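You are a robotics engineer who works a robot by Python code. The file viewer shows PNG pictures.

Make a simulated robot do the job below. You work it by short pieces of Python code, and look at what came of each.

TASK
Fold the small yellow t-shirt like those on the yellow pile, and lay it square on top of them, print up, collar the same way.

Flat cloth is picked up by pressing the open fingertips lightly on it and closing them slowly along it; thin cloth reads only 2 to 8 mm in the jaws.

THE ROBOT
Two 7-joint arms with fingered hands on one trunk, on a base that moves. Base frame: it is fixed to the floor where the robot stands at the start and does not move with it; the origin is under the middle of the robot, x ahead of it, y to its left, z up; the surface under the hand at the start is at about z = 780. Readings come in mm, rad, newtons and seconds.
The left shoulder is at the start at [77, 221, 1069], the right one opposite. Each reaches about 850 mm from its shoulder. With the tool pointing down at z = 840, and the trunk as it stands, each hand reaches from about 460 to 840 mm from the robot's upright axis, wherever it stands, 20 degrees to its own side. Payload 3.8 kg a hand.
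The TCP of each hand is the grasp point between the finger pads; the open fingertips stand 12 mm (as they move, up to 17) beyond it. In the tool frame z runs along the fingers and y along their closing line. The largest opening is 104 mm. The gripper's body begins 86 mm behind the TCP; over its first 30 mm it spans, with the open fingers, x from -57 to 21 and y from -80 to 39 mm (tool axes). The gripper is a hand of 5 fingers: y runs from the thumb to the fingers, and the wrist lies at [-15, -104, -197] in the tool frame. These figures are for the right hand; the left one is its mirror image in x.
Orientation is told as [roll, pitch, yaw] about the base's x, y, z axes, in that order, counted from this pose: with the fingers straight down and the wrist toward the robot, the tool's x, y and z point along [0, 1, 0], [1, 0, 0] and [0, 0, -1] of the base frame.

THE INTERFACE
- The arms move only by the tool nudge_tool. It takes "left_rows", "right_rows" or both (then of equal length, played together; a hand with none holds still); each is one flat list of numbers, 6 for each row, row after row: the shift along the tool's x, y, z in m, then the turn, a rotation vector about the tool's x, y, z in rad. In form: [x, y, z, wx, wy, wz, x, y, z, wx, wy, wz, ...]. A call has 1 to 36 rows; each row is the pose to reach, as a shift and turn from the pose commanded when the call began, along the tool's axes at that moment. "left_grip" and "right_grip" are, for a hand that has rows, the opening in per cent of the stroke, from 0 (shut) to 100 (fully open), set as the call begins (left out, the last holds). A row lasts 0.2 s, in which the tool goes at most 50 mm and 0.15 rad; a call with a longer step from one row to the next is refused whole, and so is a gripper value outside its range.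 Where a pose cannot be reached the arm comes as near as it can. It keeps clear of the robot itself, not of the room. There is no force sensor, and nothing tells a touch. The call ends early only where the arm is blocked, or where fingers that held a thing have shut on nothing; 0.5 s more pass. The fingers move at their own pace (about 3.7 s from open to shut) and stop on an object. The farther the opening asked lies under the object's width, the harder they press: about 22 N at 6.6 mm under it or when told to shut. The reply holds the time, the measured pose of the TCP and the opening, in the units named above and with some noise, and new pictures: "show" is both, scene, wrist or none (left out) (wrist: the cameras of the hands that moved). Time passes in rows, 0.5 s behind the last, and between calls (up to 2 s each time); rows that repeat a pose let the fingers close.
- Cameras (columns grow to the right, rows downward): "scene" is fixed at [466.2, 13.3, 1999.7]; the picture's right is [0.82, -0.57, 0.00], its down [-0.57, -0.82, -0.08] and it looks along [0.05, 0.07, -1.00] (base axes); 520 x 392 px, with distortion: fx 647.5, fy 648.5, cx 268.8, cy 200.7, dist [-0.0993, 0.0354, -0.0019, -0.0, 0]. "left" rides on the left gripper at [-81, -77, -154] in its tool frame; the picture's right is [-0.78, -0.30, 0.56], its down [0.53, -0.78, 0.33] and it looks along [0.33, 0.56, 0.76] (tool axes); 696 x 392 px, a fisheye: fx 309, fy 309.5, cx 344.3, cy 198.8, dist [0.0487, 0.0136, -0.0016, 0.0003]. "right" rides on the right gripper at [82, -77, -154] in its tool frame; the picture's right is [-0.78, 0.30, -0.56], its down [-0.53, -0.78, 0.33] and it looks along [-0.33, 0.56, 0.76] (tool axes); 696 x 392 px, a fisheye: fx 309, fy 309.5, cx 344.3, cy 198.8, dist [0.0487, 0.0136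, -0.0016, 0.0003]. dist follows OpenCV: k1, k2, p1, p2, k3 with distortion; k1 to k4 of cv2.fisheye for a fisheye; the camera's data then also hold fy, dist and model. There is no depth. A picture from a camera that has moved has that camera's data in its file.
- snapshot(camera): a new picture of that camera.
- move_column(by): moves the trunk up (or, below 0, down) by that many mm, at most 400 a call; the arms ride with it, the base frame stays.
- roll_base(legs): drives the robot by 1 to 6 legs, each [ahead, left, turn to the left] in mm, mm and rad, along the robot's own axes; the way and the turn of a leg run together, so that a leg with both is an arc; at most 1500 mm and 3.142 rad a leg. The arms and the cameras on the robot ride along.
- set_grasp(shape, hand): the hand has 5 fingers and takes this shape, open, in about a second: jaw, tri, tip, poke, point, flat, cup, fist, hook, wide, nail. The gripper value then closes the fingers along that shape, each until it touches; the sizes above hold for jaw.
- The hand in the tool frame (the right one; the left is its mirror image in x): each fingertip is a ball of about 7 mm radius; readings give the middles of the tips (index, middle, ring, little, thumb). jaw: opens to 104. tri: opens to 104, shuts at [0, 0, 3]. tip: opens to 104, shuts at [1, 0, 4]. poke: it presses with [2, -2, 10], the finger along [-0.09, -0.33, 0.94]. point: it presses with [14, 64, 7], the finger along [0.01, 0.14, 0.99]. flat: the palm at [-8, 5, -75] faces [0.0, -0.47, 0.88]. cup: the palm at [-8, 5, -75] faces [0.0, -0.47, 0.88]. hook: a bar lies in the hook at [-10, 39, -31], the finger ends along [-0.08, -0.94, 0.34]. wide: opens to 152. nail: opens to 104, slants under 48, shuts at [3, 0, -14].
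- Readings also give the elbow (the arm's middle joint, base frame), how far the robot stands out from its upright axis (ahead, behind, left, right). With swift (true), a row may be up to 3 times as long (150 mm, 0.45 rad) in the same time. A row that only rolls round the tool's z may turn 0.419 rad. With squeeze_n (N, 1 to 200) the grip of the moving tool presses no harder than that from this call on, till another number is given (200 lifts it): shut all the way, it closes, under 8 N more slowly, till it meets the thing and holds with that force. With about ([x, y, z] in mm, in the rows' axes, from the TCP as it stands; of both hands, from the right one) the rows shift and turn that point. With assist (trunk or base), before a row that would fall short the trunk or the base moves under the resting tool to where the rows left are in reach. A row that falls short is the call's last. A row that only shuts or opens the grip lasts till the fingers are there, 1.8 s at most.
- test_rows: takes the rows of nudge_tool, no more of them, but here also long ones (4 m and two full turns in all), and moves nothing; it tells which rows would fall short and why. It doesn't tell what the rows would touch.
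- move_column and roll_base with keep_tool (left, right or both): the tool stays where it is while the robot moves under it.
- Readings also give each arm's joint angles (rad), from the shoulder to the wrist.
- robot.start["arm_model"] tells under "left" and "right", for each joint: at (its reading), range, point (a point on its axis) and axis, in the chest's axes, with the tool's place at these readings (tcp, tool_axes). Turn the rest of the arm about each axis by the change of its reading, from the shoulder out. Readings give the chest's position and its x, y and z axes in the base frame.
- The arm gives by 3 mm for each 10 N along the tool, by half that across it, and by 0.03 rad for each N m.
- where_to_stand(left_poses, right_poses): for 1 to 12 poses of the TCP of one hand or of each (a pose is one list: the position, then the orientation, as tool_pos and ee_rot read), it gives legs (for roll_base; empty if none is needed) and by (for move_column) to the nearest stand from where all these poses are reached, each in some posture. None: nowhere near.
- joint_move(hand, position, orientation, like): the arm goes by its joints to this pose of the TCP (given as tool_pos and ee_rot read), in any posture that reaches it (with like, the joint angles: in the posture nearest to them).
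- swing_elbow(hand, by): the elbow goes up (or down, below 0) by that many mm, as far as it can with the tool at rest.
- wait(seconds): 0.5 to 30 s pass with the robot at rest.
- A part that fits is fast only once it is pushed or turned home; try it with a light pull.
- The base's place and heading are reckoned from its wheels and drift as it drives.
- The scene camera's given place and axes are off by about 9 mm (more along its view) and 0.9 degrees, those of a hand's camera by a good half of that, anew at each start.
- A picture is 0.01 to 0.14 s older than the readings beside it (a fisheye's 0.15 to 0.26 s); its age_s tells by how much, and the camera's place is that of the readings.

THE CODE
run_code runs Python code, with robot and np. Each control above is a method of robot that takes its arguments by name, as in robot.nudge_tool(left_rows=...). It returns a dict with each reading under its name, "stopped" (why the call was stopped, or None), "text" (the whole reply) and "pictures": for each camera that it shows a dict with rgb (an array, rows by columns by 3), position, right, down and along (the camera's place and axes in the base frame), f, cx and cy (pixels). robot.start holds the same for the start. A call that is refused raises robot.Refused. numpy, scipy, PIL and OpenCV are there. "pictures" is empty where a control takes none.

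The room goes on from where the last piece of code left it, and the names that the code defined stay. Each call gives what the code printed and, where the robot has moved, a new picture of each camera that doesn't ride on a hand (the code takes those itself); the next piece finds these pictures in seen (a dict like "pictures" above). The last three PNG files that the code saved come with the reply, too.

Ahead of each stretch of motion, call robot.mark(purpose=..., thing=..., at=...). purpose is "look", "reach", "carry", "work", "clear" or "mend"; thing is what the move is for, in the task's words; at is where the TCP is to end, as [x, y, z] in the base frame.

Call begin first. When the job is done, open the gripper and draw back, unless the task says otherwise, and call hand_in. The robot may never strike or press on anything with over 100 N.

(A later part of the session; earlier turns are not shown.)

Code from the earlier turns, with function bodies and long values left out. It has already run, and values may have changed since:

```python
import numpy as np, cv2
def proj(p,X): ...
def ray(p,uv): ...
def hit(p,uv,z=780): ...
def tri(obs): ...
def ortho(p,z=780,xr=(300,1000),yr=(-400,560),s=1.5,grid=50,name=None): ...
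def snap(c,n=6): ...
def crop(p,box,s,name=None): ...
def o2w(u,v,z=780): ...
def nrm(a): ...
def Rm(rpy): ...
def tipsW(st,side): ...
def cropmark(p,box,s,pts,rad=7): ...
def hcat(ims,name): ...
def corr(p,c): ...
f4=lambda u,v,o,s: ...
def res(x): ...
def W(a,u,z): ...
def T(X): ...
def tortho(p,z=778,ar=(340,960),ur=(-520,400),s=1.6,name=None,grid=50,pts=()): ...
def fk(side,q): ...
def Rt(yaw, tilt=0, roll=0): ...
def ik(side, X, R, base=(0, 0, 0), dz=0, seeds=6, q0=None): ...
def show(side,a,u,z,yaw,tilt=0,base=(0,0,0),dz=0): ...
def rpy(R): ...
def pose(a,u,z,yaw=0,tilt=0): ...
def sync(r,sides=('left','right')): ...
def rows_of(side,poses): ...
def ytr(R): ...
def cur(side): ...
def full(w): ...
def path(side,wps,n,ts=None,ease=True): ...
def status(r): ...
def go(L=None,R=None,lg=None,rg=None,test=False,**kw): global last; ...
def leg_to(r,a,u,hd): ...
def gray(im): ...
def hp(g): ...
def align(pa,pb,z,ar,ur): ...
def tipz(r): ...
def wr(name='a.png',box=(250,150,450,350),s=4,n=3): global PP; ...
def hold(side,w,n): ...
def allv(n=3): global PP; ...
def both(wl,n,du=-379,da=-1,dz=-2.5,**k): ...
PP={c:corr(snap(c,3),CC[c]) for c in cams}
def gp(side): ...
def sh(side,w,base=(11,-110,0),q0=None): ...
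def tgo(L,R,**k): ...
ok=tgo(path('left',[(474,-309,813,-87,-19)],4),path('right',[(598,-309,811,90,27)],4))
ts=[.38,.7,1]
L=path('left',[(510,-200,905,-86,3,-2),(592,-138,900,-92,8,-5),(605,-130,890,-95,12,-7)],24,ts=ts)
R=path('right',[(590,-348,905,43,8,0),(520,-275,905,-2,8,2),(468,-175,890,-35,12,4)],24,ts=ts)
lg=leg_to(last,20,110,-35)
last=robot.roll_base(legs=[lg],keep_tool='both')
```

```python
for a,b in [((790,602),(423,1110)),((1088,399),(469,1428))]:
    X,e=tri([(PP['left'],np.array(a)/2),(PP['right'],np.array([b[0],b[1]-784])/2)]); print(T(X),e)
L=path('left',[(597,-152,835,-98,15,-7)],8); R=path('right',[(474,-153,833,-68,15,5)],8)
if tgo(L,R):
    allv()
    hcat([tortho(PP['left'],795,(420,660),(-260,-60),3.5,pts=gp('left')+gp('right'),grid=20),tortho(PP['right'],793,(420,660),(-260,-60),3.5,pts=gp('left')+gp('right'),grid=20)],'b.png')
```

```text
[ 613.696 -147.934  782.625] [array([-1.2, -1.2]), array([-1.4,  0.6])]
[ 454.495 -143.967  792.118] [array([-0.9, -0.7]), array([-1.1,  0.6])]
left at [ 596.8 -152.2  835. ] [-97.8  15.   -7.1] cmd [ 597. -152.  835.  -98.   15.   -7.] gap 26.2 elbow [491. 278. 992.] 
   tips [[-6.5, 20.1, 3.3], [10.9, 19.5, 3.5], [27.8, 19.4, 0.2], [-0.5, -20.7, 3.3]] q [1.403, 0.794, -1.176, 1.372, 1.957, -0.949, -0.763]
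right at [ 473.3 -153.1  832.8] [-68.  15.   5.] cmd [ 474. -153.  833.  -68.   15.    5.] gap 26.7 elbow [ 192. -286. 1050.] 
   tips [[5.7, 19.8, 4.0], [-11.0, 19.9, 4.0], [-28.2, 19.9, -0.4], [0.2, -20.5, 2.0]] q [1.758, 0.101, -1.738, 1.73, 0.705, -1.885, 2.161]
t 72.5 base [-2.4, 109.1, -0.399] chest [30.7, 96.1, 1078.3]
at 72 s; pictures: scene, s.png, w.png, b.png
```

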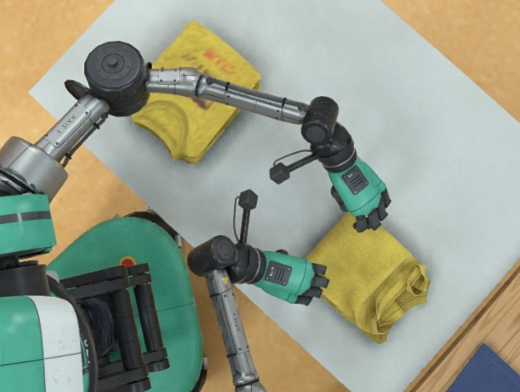

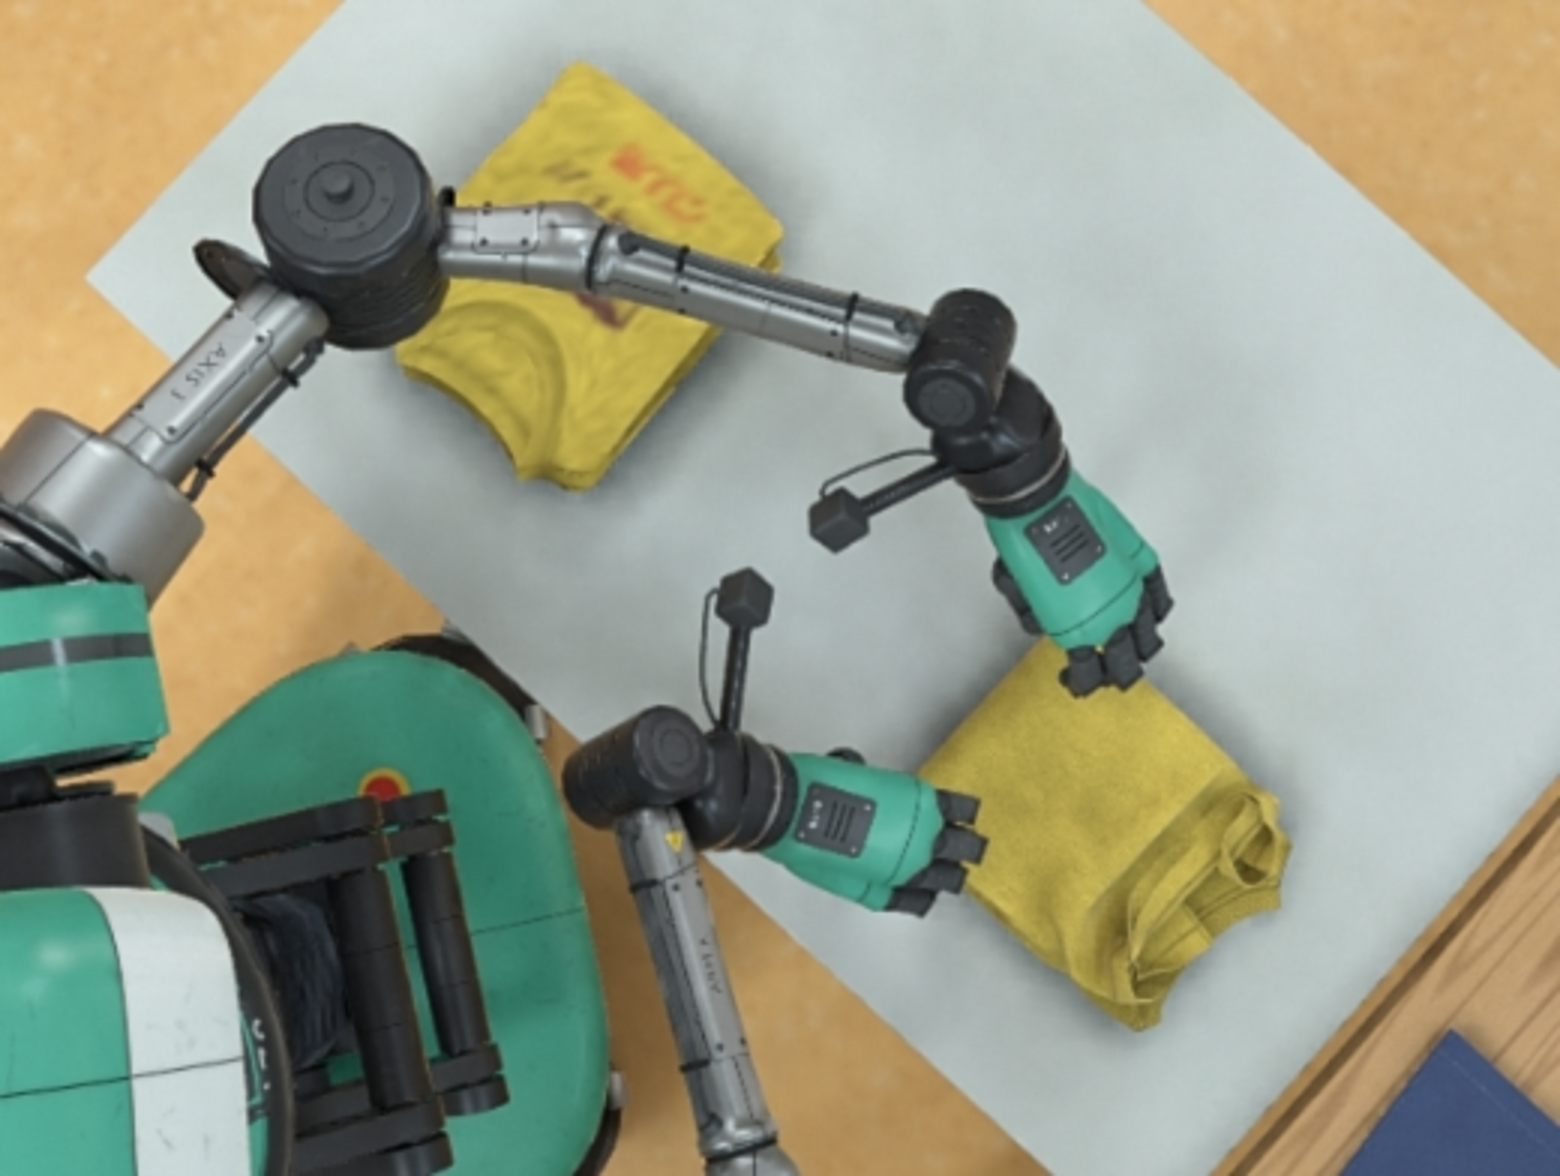

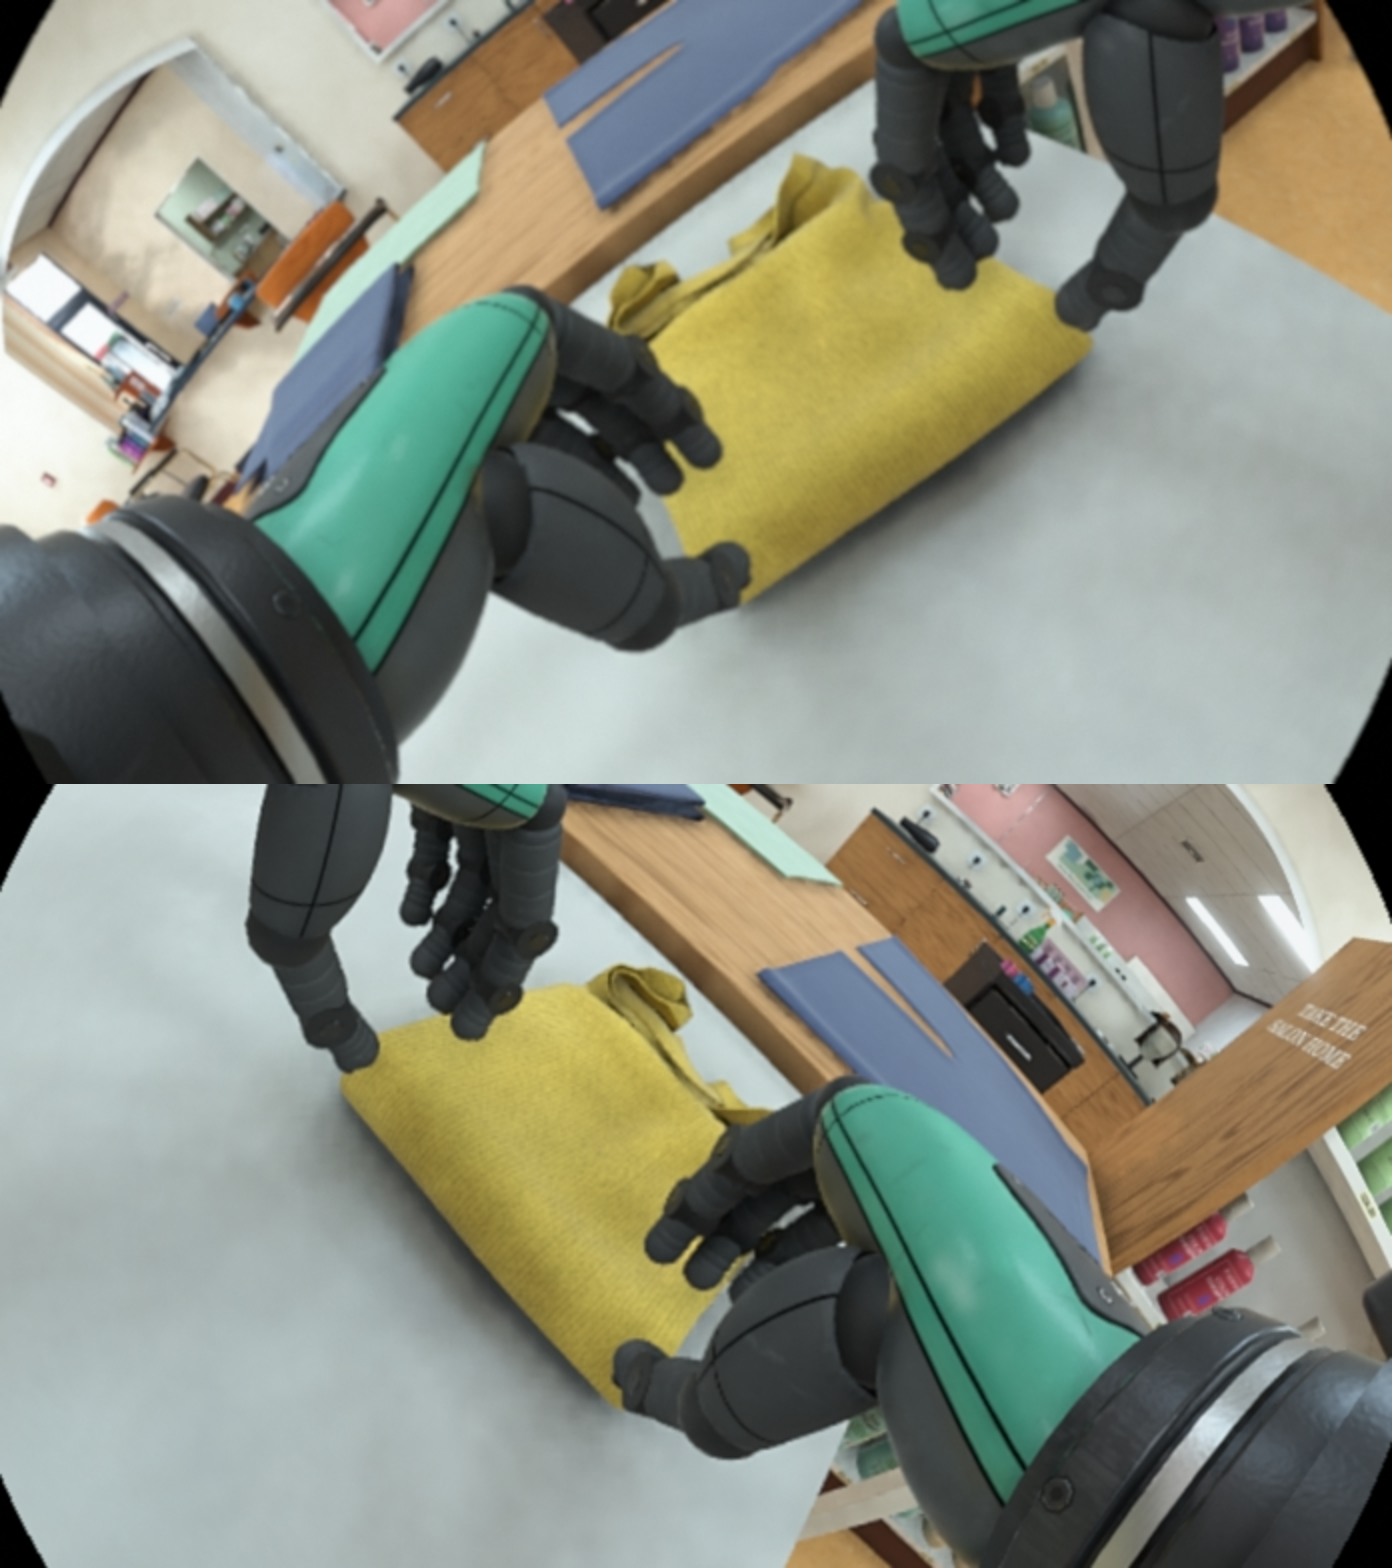

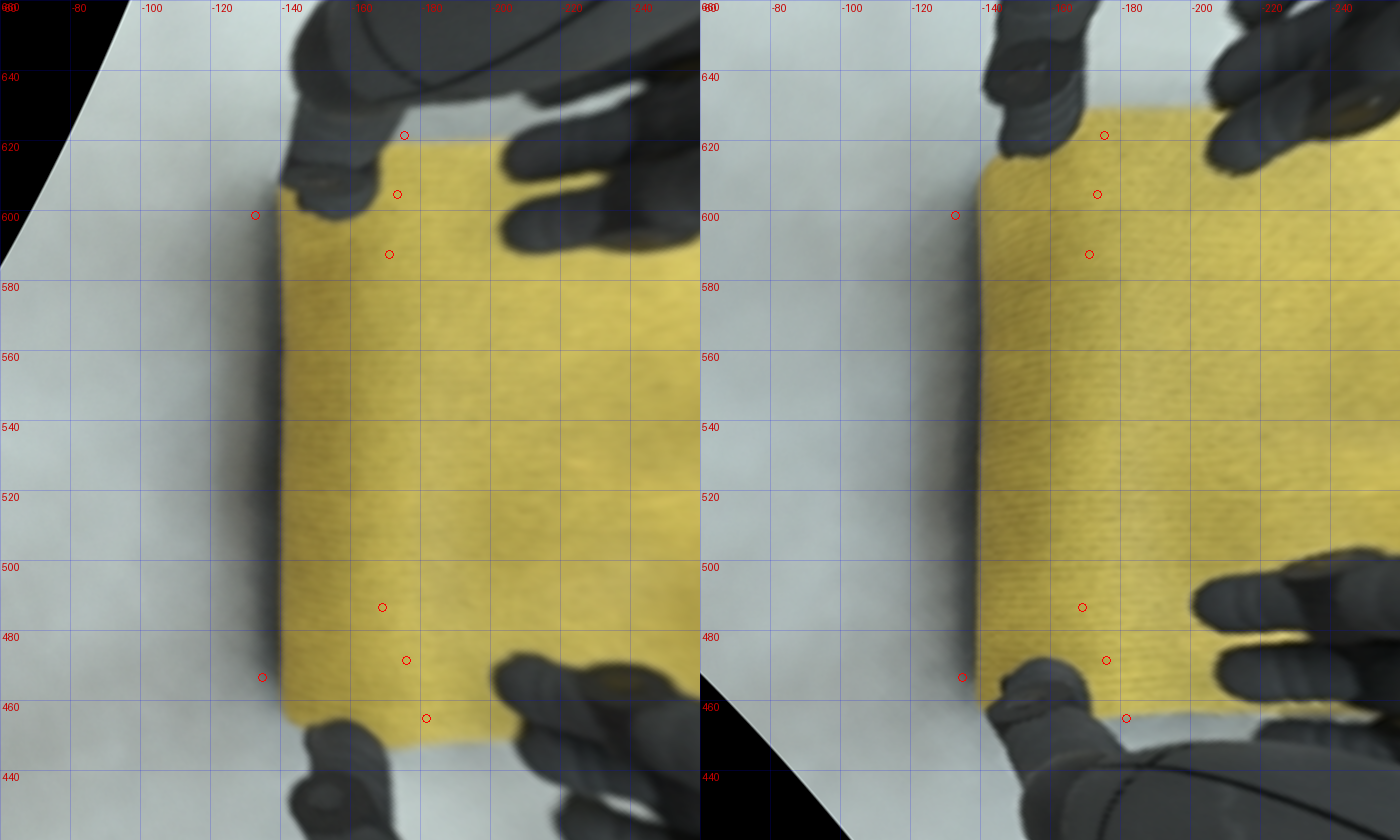

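```python
HS=61.0
def pair(a,u,z,psi,tilt,roll=6,toeL=8,toeR=22,hs=None,dz=-2):
    h=HS if hs is None else hs; p=np.radians(psi); n=np.array([-np.sin(p),np.cos(p)])
    return (a+h*n[0],u+h*n[1],z,psi-toeL,tilt,-roll-1),(a-h*n[0],u-h*n[1],z+dz,psi+toeR,tilt,roll-1)
def ppath(ws,n,**k):
    return path('left',[w[0] for w in ws],n,**k),path('right',[w[1] for w in ws],n,**k)
lift=[pair(536,-160,860,-90,12),pair(535,-150,950,-84,8),pair(525,-110,1020,-68,6),pair(505,-40,1060,-48,6)]
L,R=ppath([pair(535.5,-154,795,-90,15)]+lift,24,ts=[.12,.3,.5,.75,1])
go(L,R,test=True)
```

```text
every row is in reach
left fingertips at the last pose, as now bent (base frame): [[547.0, 102.0, 1059.0], [558.0, 114.0, 1057.0], [570.0, 126.0, 1059.0], [582.0, 138.0, 1069.0], [521.0, 134.0, 1055.0]]
right fingertips at the last pose, as now bent (base frame): [[487.0, 22.0, 1057.0], [483.0, 6.0, 1056.0], [479.0, -11.0, 1058.0], [476.0, -27.0, 1069.0], [446.0, 26.0, 1053.0]]
at 72 s; pictures: scene
```

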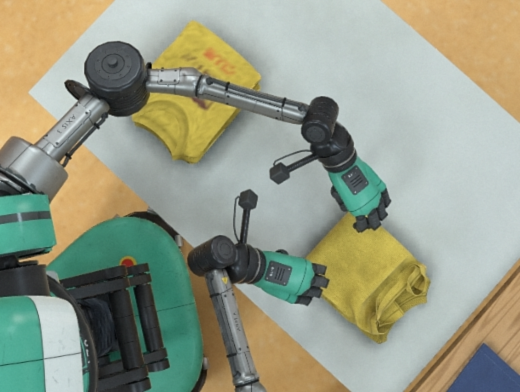

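```python
go(path('left',[(596,-153,795,-98,15,-7)],4),path('right',[(476,-154,792.5,-68,15,5)],4)); tipz(last); wr('b.png')
wl=(595,-161,791.5,-98,15,-7); wr_=(478,-161,789,-68,15,5)
go(path('left',[wl],5,ease=False)+hold('left',wl,3),path('right',[wr_],5,ease=False)+hold('right',wr_,3),lg=0,rg=0); tipz(last)
allv()
```

```text
left at [ 595.9 -153.5  796.3] [-97.8  15.1  -7.1] cmd [ 596. -153.  795.  -98.   15.   -7.] gap 26.3 elbow [486. 273. 975.] 
   tips [[-6.5, 20.1, 3.3], [10.9, 19.5, 3.5], [27.8, 19.4, 0.2], [-0.5, -20.7, 3.3]] q [1.332, 0.766, -1.171, 1.328, 1.955, -0.908, -0.834]
right at [ 475.5 -153.2  794.1] [-67.7  15.1   5.1] cmd [ 476.  -154.   792.5  -68.    15.     5. ] gap 26.6 elbow [ 194. -280. 1033.] 
   tips [[5.7, 19.8, 4.0], [-11.0, 19.9, 4.0], [-28.2, 19.9, -0.4], [-0.5, -20.3, 3.4]] q [1.702, 0.082, -1.801, 1.682, 0.656, -1.829, 2.197]
t 73.6 base [-2.4, 109.1, -0.399] chest [29.9, 96.3, 1078.6]
tip bottoms {'left': [792.1, 789.7, 790.8, 780.8], 'right': [788.9, 787.5, 790.3, 778.5]}
left at [ 594.3 -161.2  795.9] [-97.9  15.3  -7. ] cmd [ 595.  -161.   791.5  -98.    15.    -7. ] gap 1.0 elbow [486. 266. 974.] 
   tips [[-8.1, 5.7, 4.7], [10.1, 6.1, 3.0], [28.0, 0.6, 0.0], [-2.0, -8.3, 1.9]] q [1.335, 0.742, -1.173, 1.307, 1.946, -0.906, -0.831]
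right at [ 478.3 -160.8  793.4] [-67.9  15.4   5.2] cmd [ 478. -161.  789.  -68.   15.    5.] gap 0.0 elbow [ 192. -283. 1032.] 
   tips [[8.0, 8.7, 6.4], [-11.6, 11.4, 3.4], [-28.1, 1.5, 0.0], [3.2, -7.4, 3.3]] q [1.702, 0.093, -1.805, 1.676, 0.646, -1.815, 2.189]
t 76.1 base [-2.4, 109.0, -0.399] chest [28.9, 96.7, 1078.8]
tip bottoms {'left': [786.9, 786.5, 785.8, 785.1], 'right': [783.3, 785.1, 784.3, 781.5]}
at 76 s; pictures: scene, b.png, s.png, w.png
```

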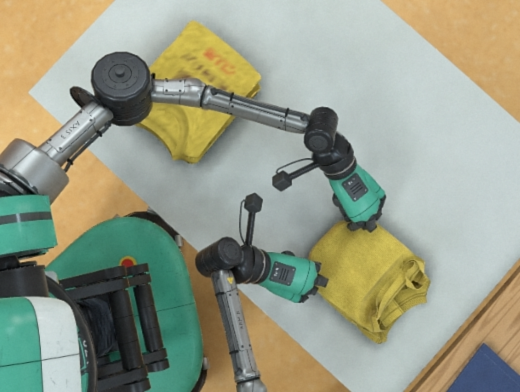

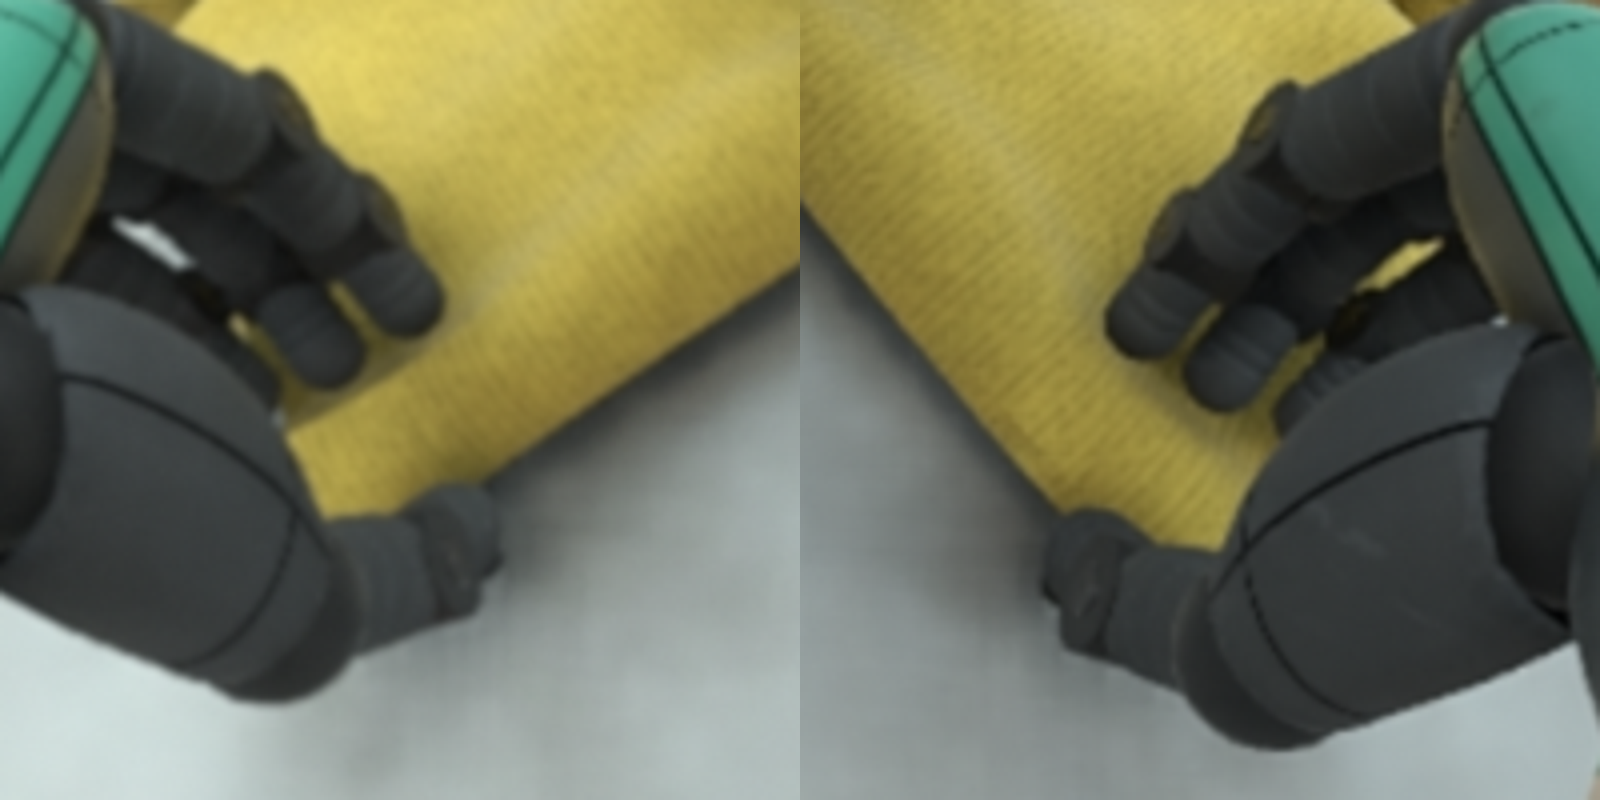

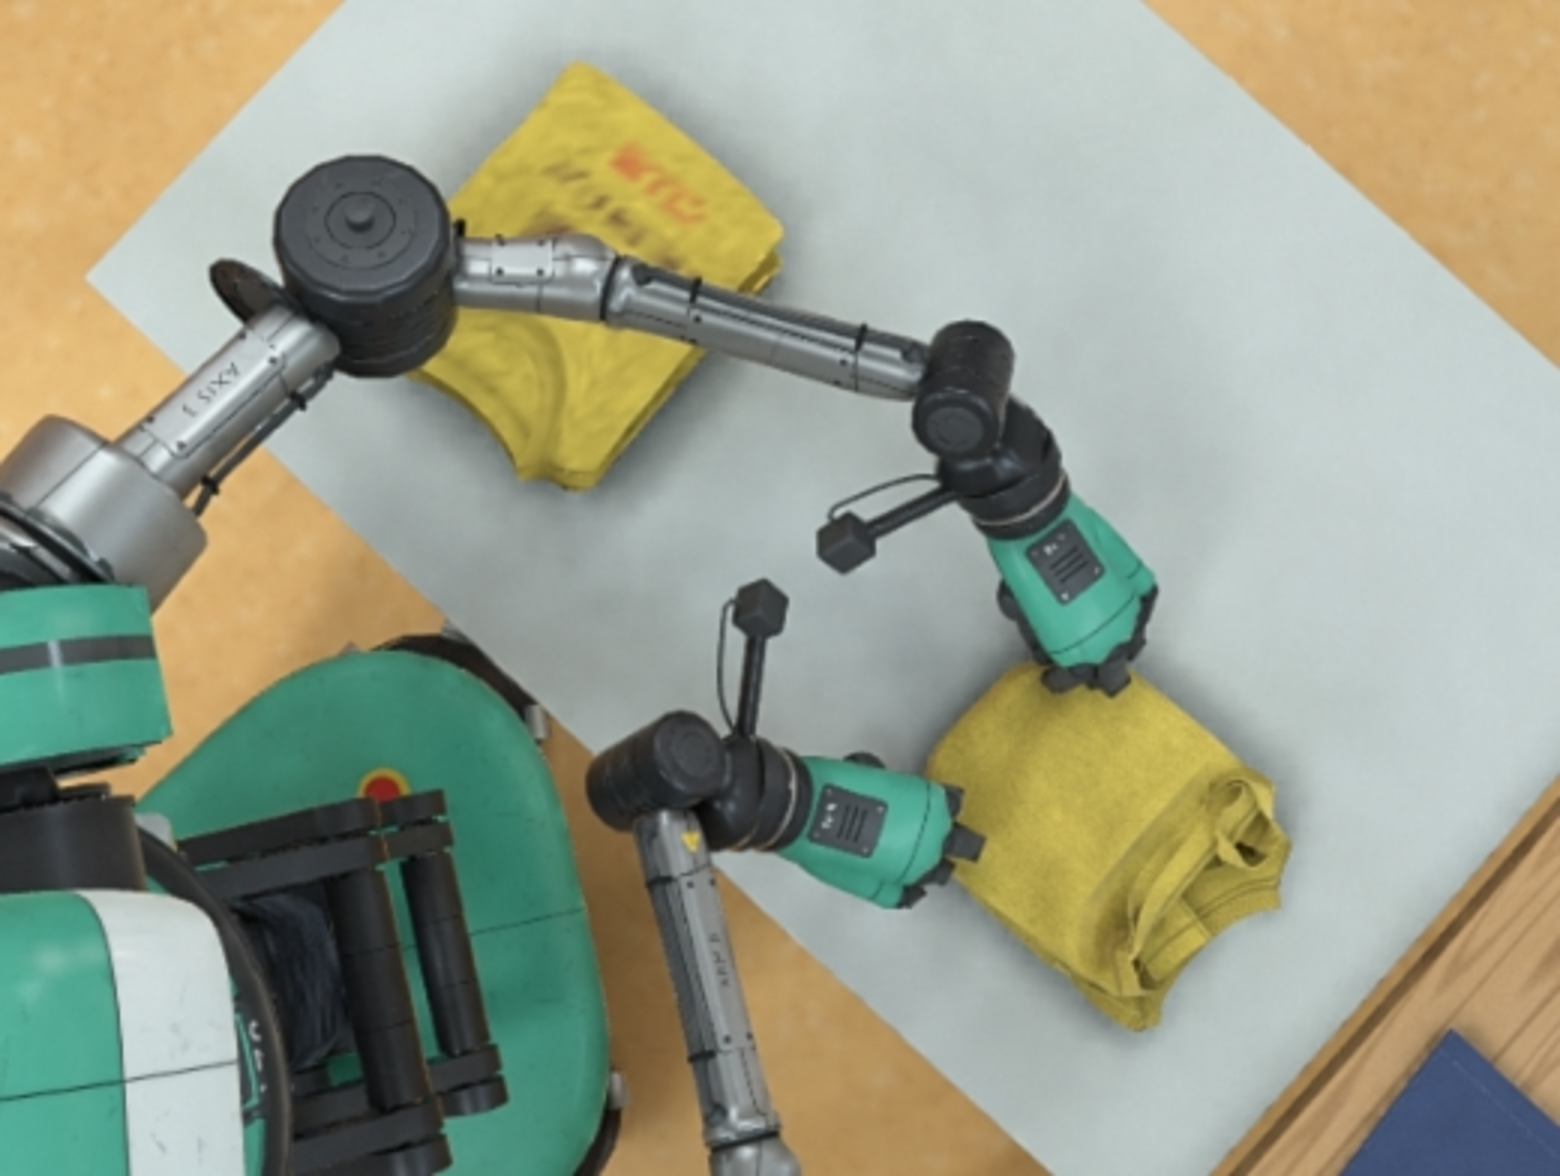

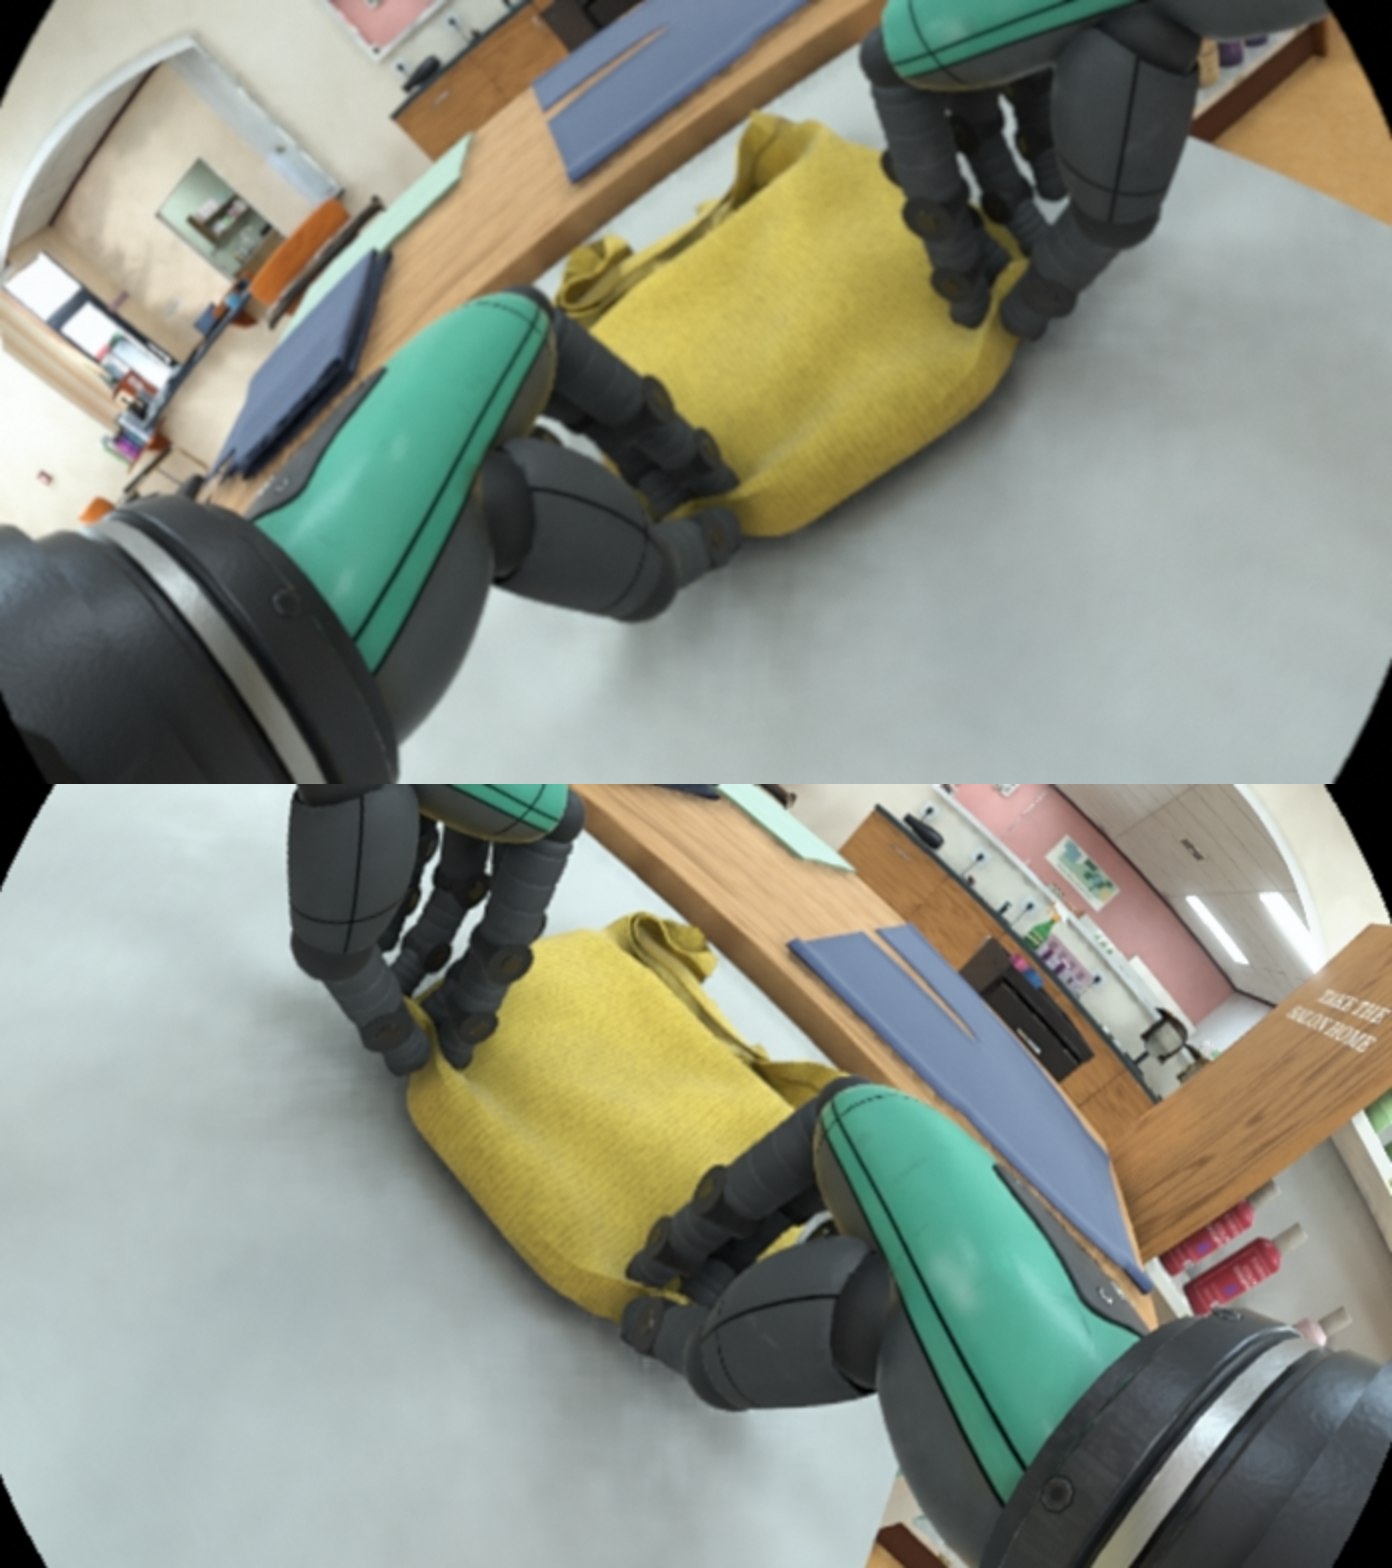

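```python
HS=61.5
robot.mark(purpose='carry',thing='small yellow t-shirt',at=[float(v) for v in W(668,285,845)])
L,R=ppath([pair(536,-163,850,-90,13),pair(535,-158,920,-87,9)],8)
tgo(L,R); allv()
```

```text
left at [ 596.1 -155.1  920.1] [-94.8   9.1  -6.9] cmd [ 596.4 -154.8  920.   -95.     9.    -7. ] gap 0.0 elbow [ 502.  266. 1038.] 
   tips [[-6.1, 5.1, 5.0], [12.1, 4.5, 4.0], [28.5, -1.0, -0.1], [0.5, -6.6, 3.2]] q [1.632, 0.782, -1.225, 1.403, 1.878, -1.091, -0.494]
right at [ 473.8 -161.4  918.4] [-64.9   8.8   5.2] cmd [ 473.6 -161.2  918.   -65.     9.     5. ] gap 0.0 elbow [ 176. -306. 1105.] 
   tips [[8.0, 8.7, 6.4], [-10.9, 9.7, 4.2], [-27.8, 0.9, 0.0], [3.2, -7.4, 3.3]] q [1.939, 0.194, -1.609, 1.775, 0.942, -1.841, 2.023]
t 78.1 base [-2.4, 109.0, -0.399] chest [31.3, 95.7, 1076.7]
at 79 s; pictures: scene, s.png, w.png
```

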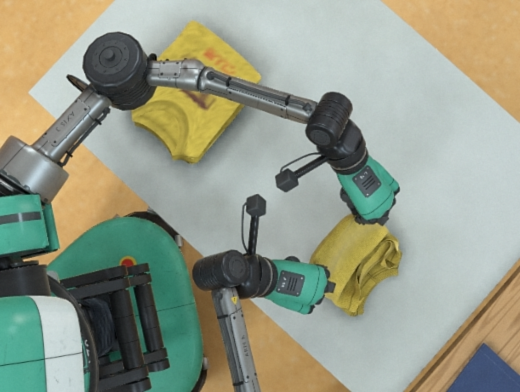

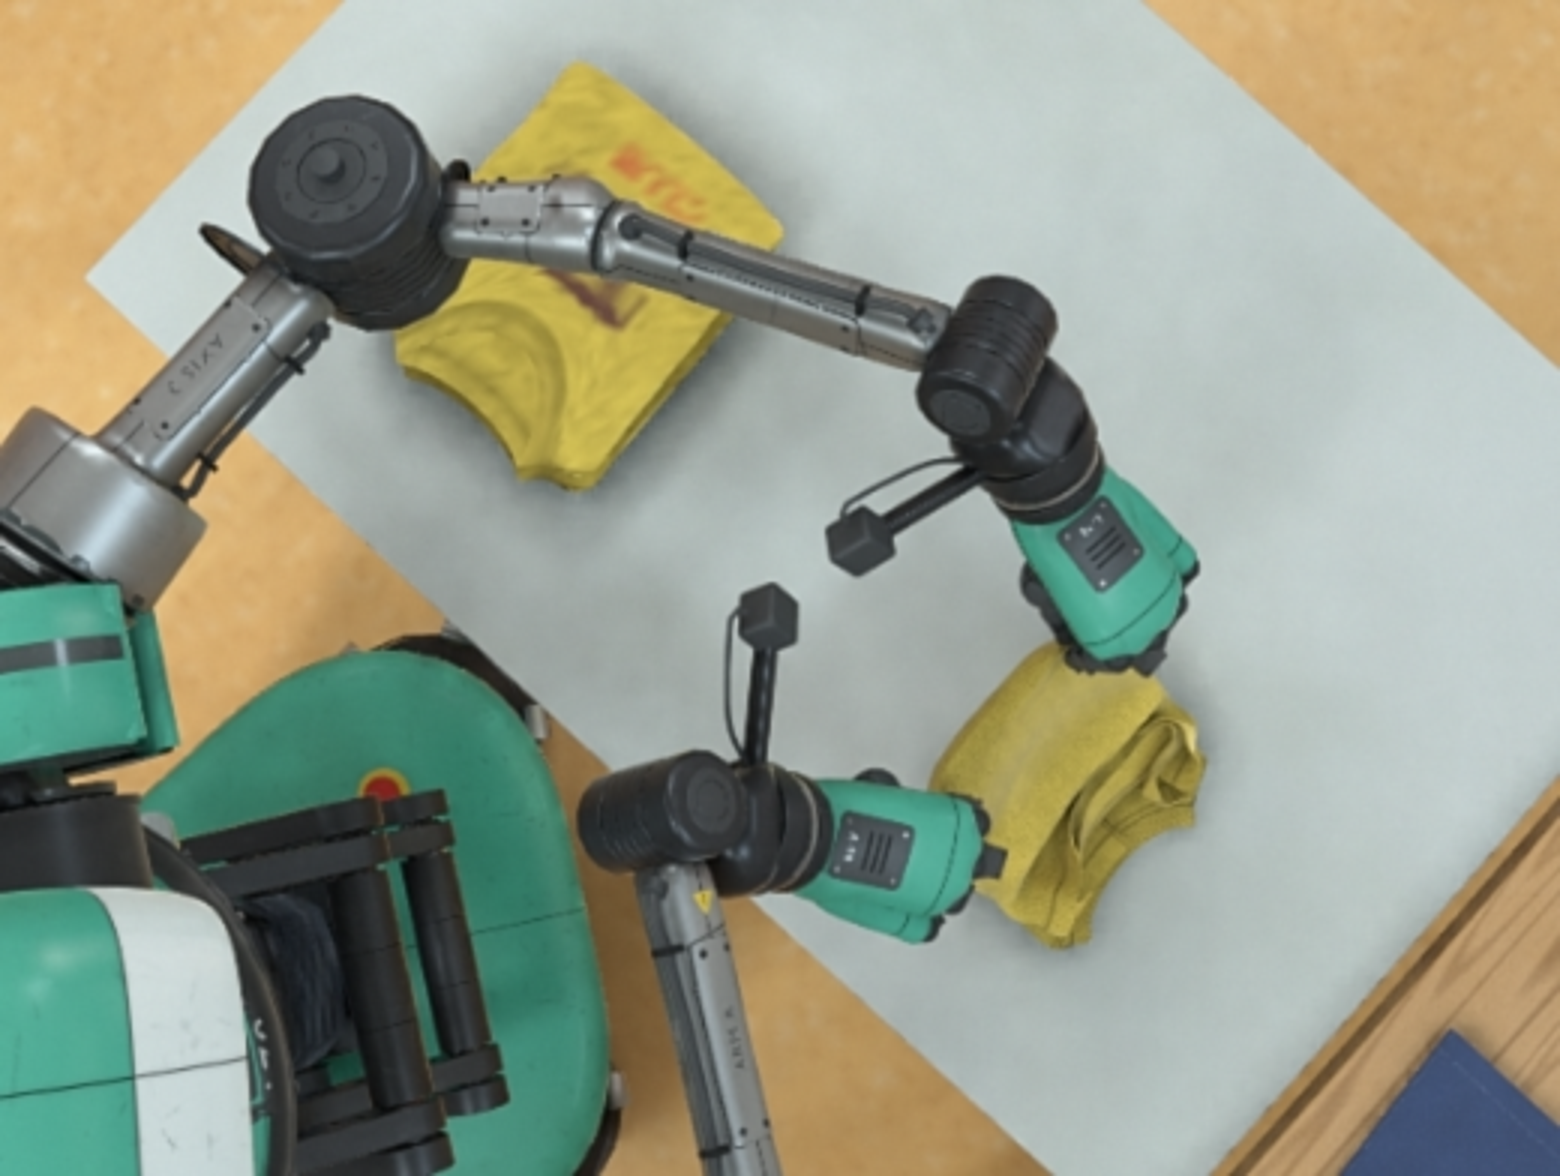

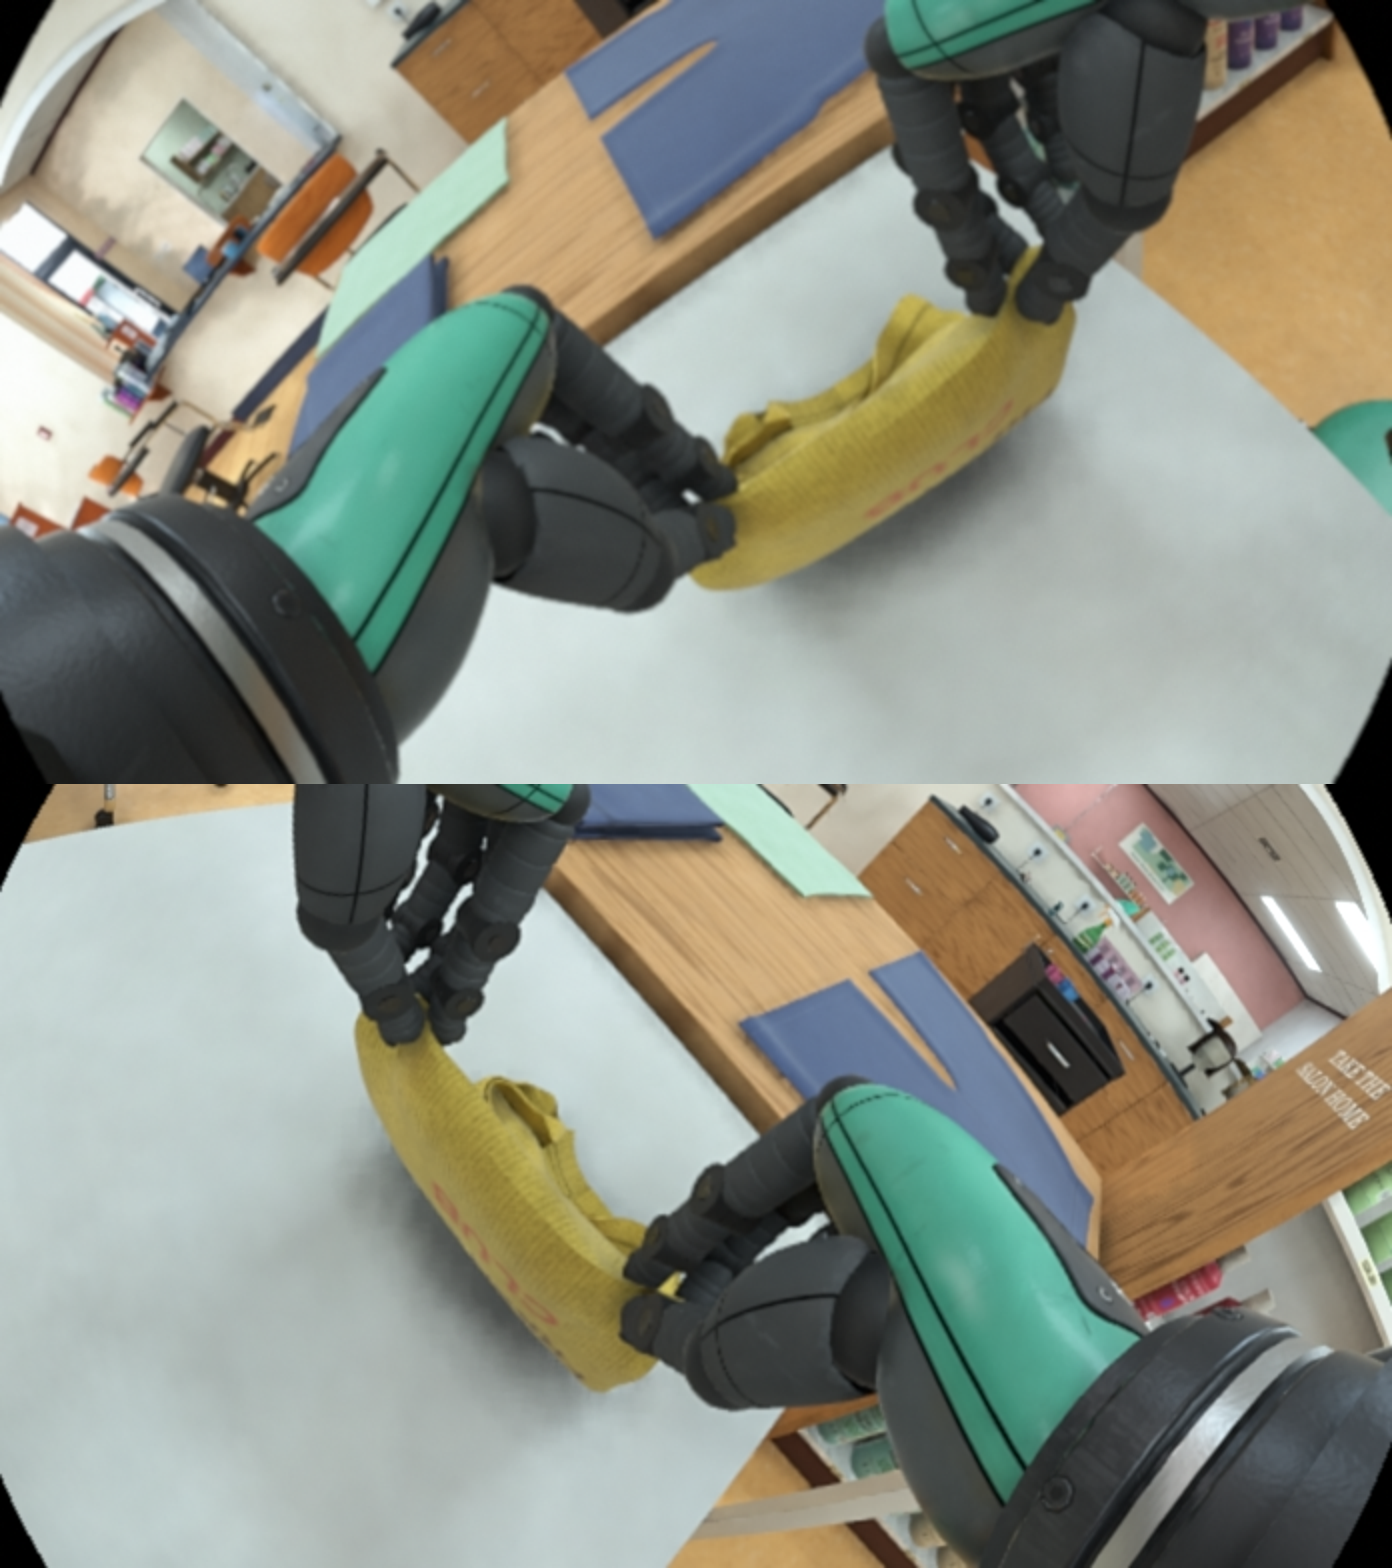

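```python
L,R=ppath([pair(532,-155,990,-83,8),pair(490,-150,1055,-62,8,toeL=10,toeR=21),pair(418,-142,1078,-37,8,8,toeL=13,toeR=18)],18,ts=[.27,.62,1])
if tgo(L,R): allv()
```

```text
left at [ 454.7  -93.1 1077.7] [-50.    8.1  -8.7] cmd [ 455.   -92.9 1078.   -50.     8.    -9. ] gap 0.0 elbow [ 485.  329. 1128.] 
   tips [[-6.1, 5.1, 5.0], [12.1, 4.5, 4.0], [28.5, -1.0, -0.1], [0.5, -6.6, 3.2]] q [2.073, 0.984, -1.236, 2.183, 1.436, -1.384, 1.042]
right at [ 380.7 -191.1 1076. ] [-18.9   7.8   7.1] cmd [ 381.  -191.1 1076.   -19.     8.     7. ] gap 0.0 elbow [  15. -394. 1142.] 
   tips [[8.1, 8.0, 5.1], [-10.9, 9.7, 4.2], [-27.8, 0.9, 0.0], [3.2, -7.4, 3.3]] q [2.093, 0.806, -1.262, 2.138, 1.381, -1.426, 1.126]
t 85.2 base [-2.4, 109.1, -0.399] chest [30.2, 95.9, 1078.7]
at 86 s; pictures: scene, s.png, w.png
```

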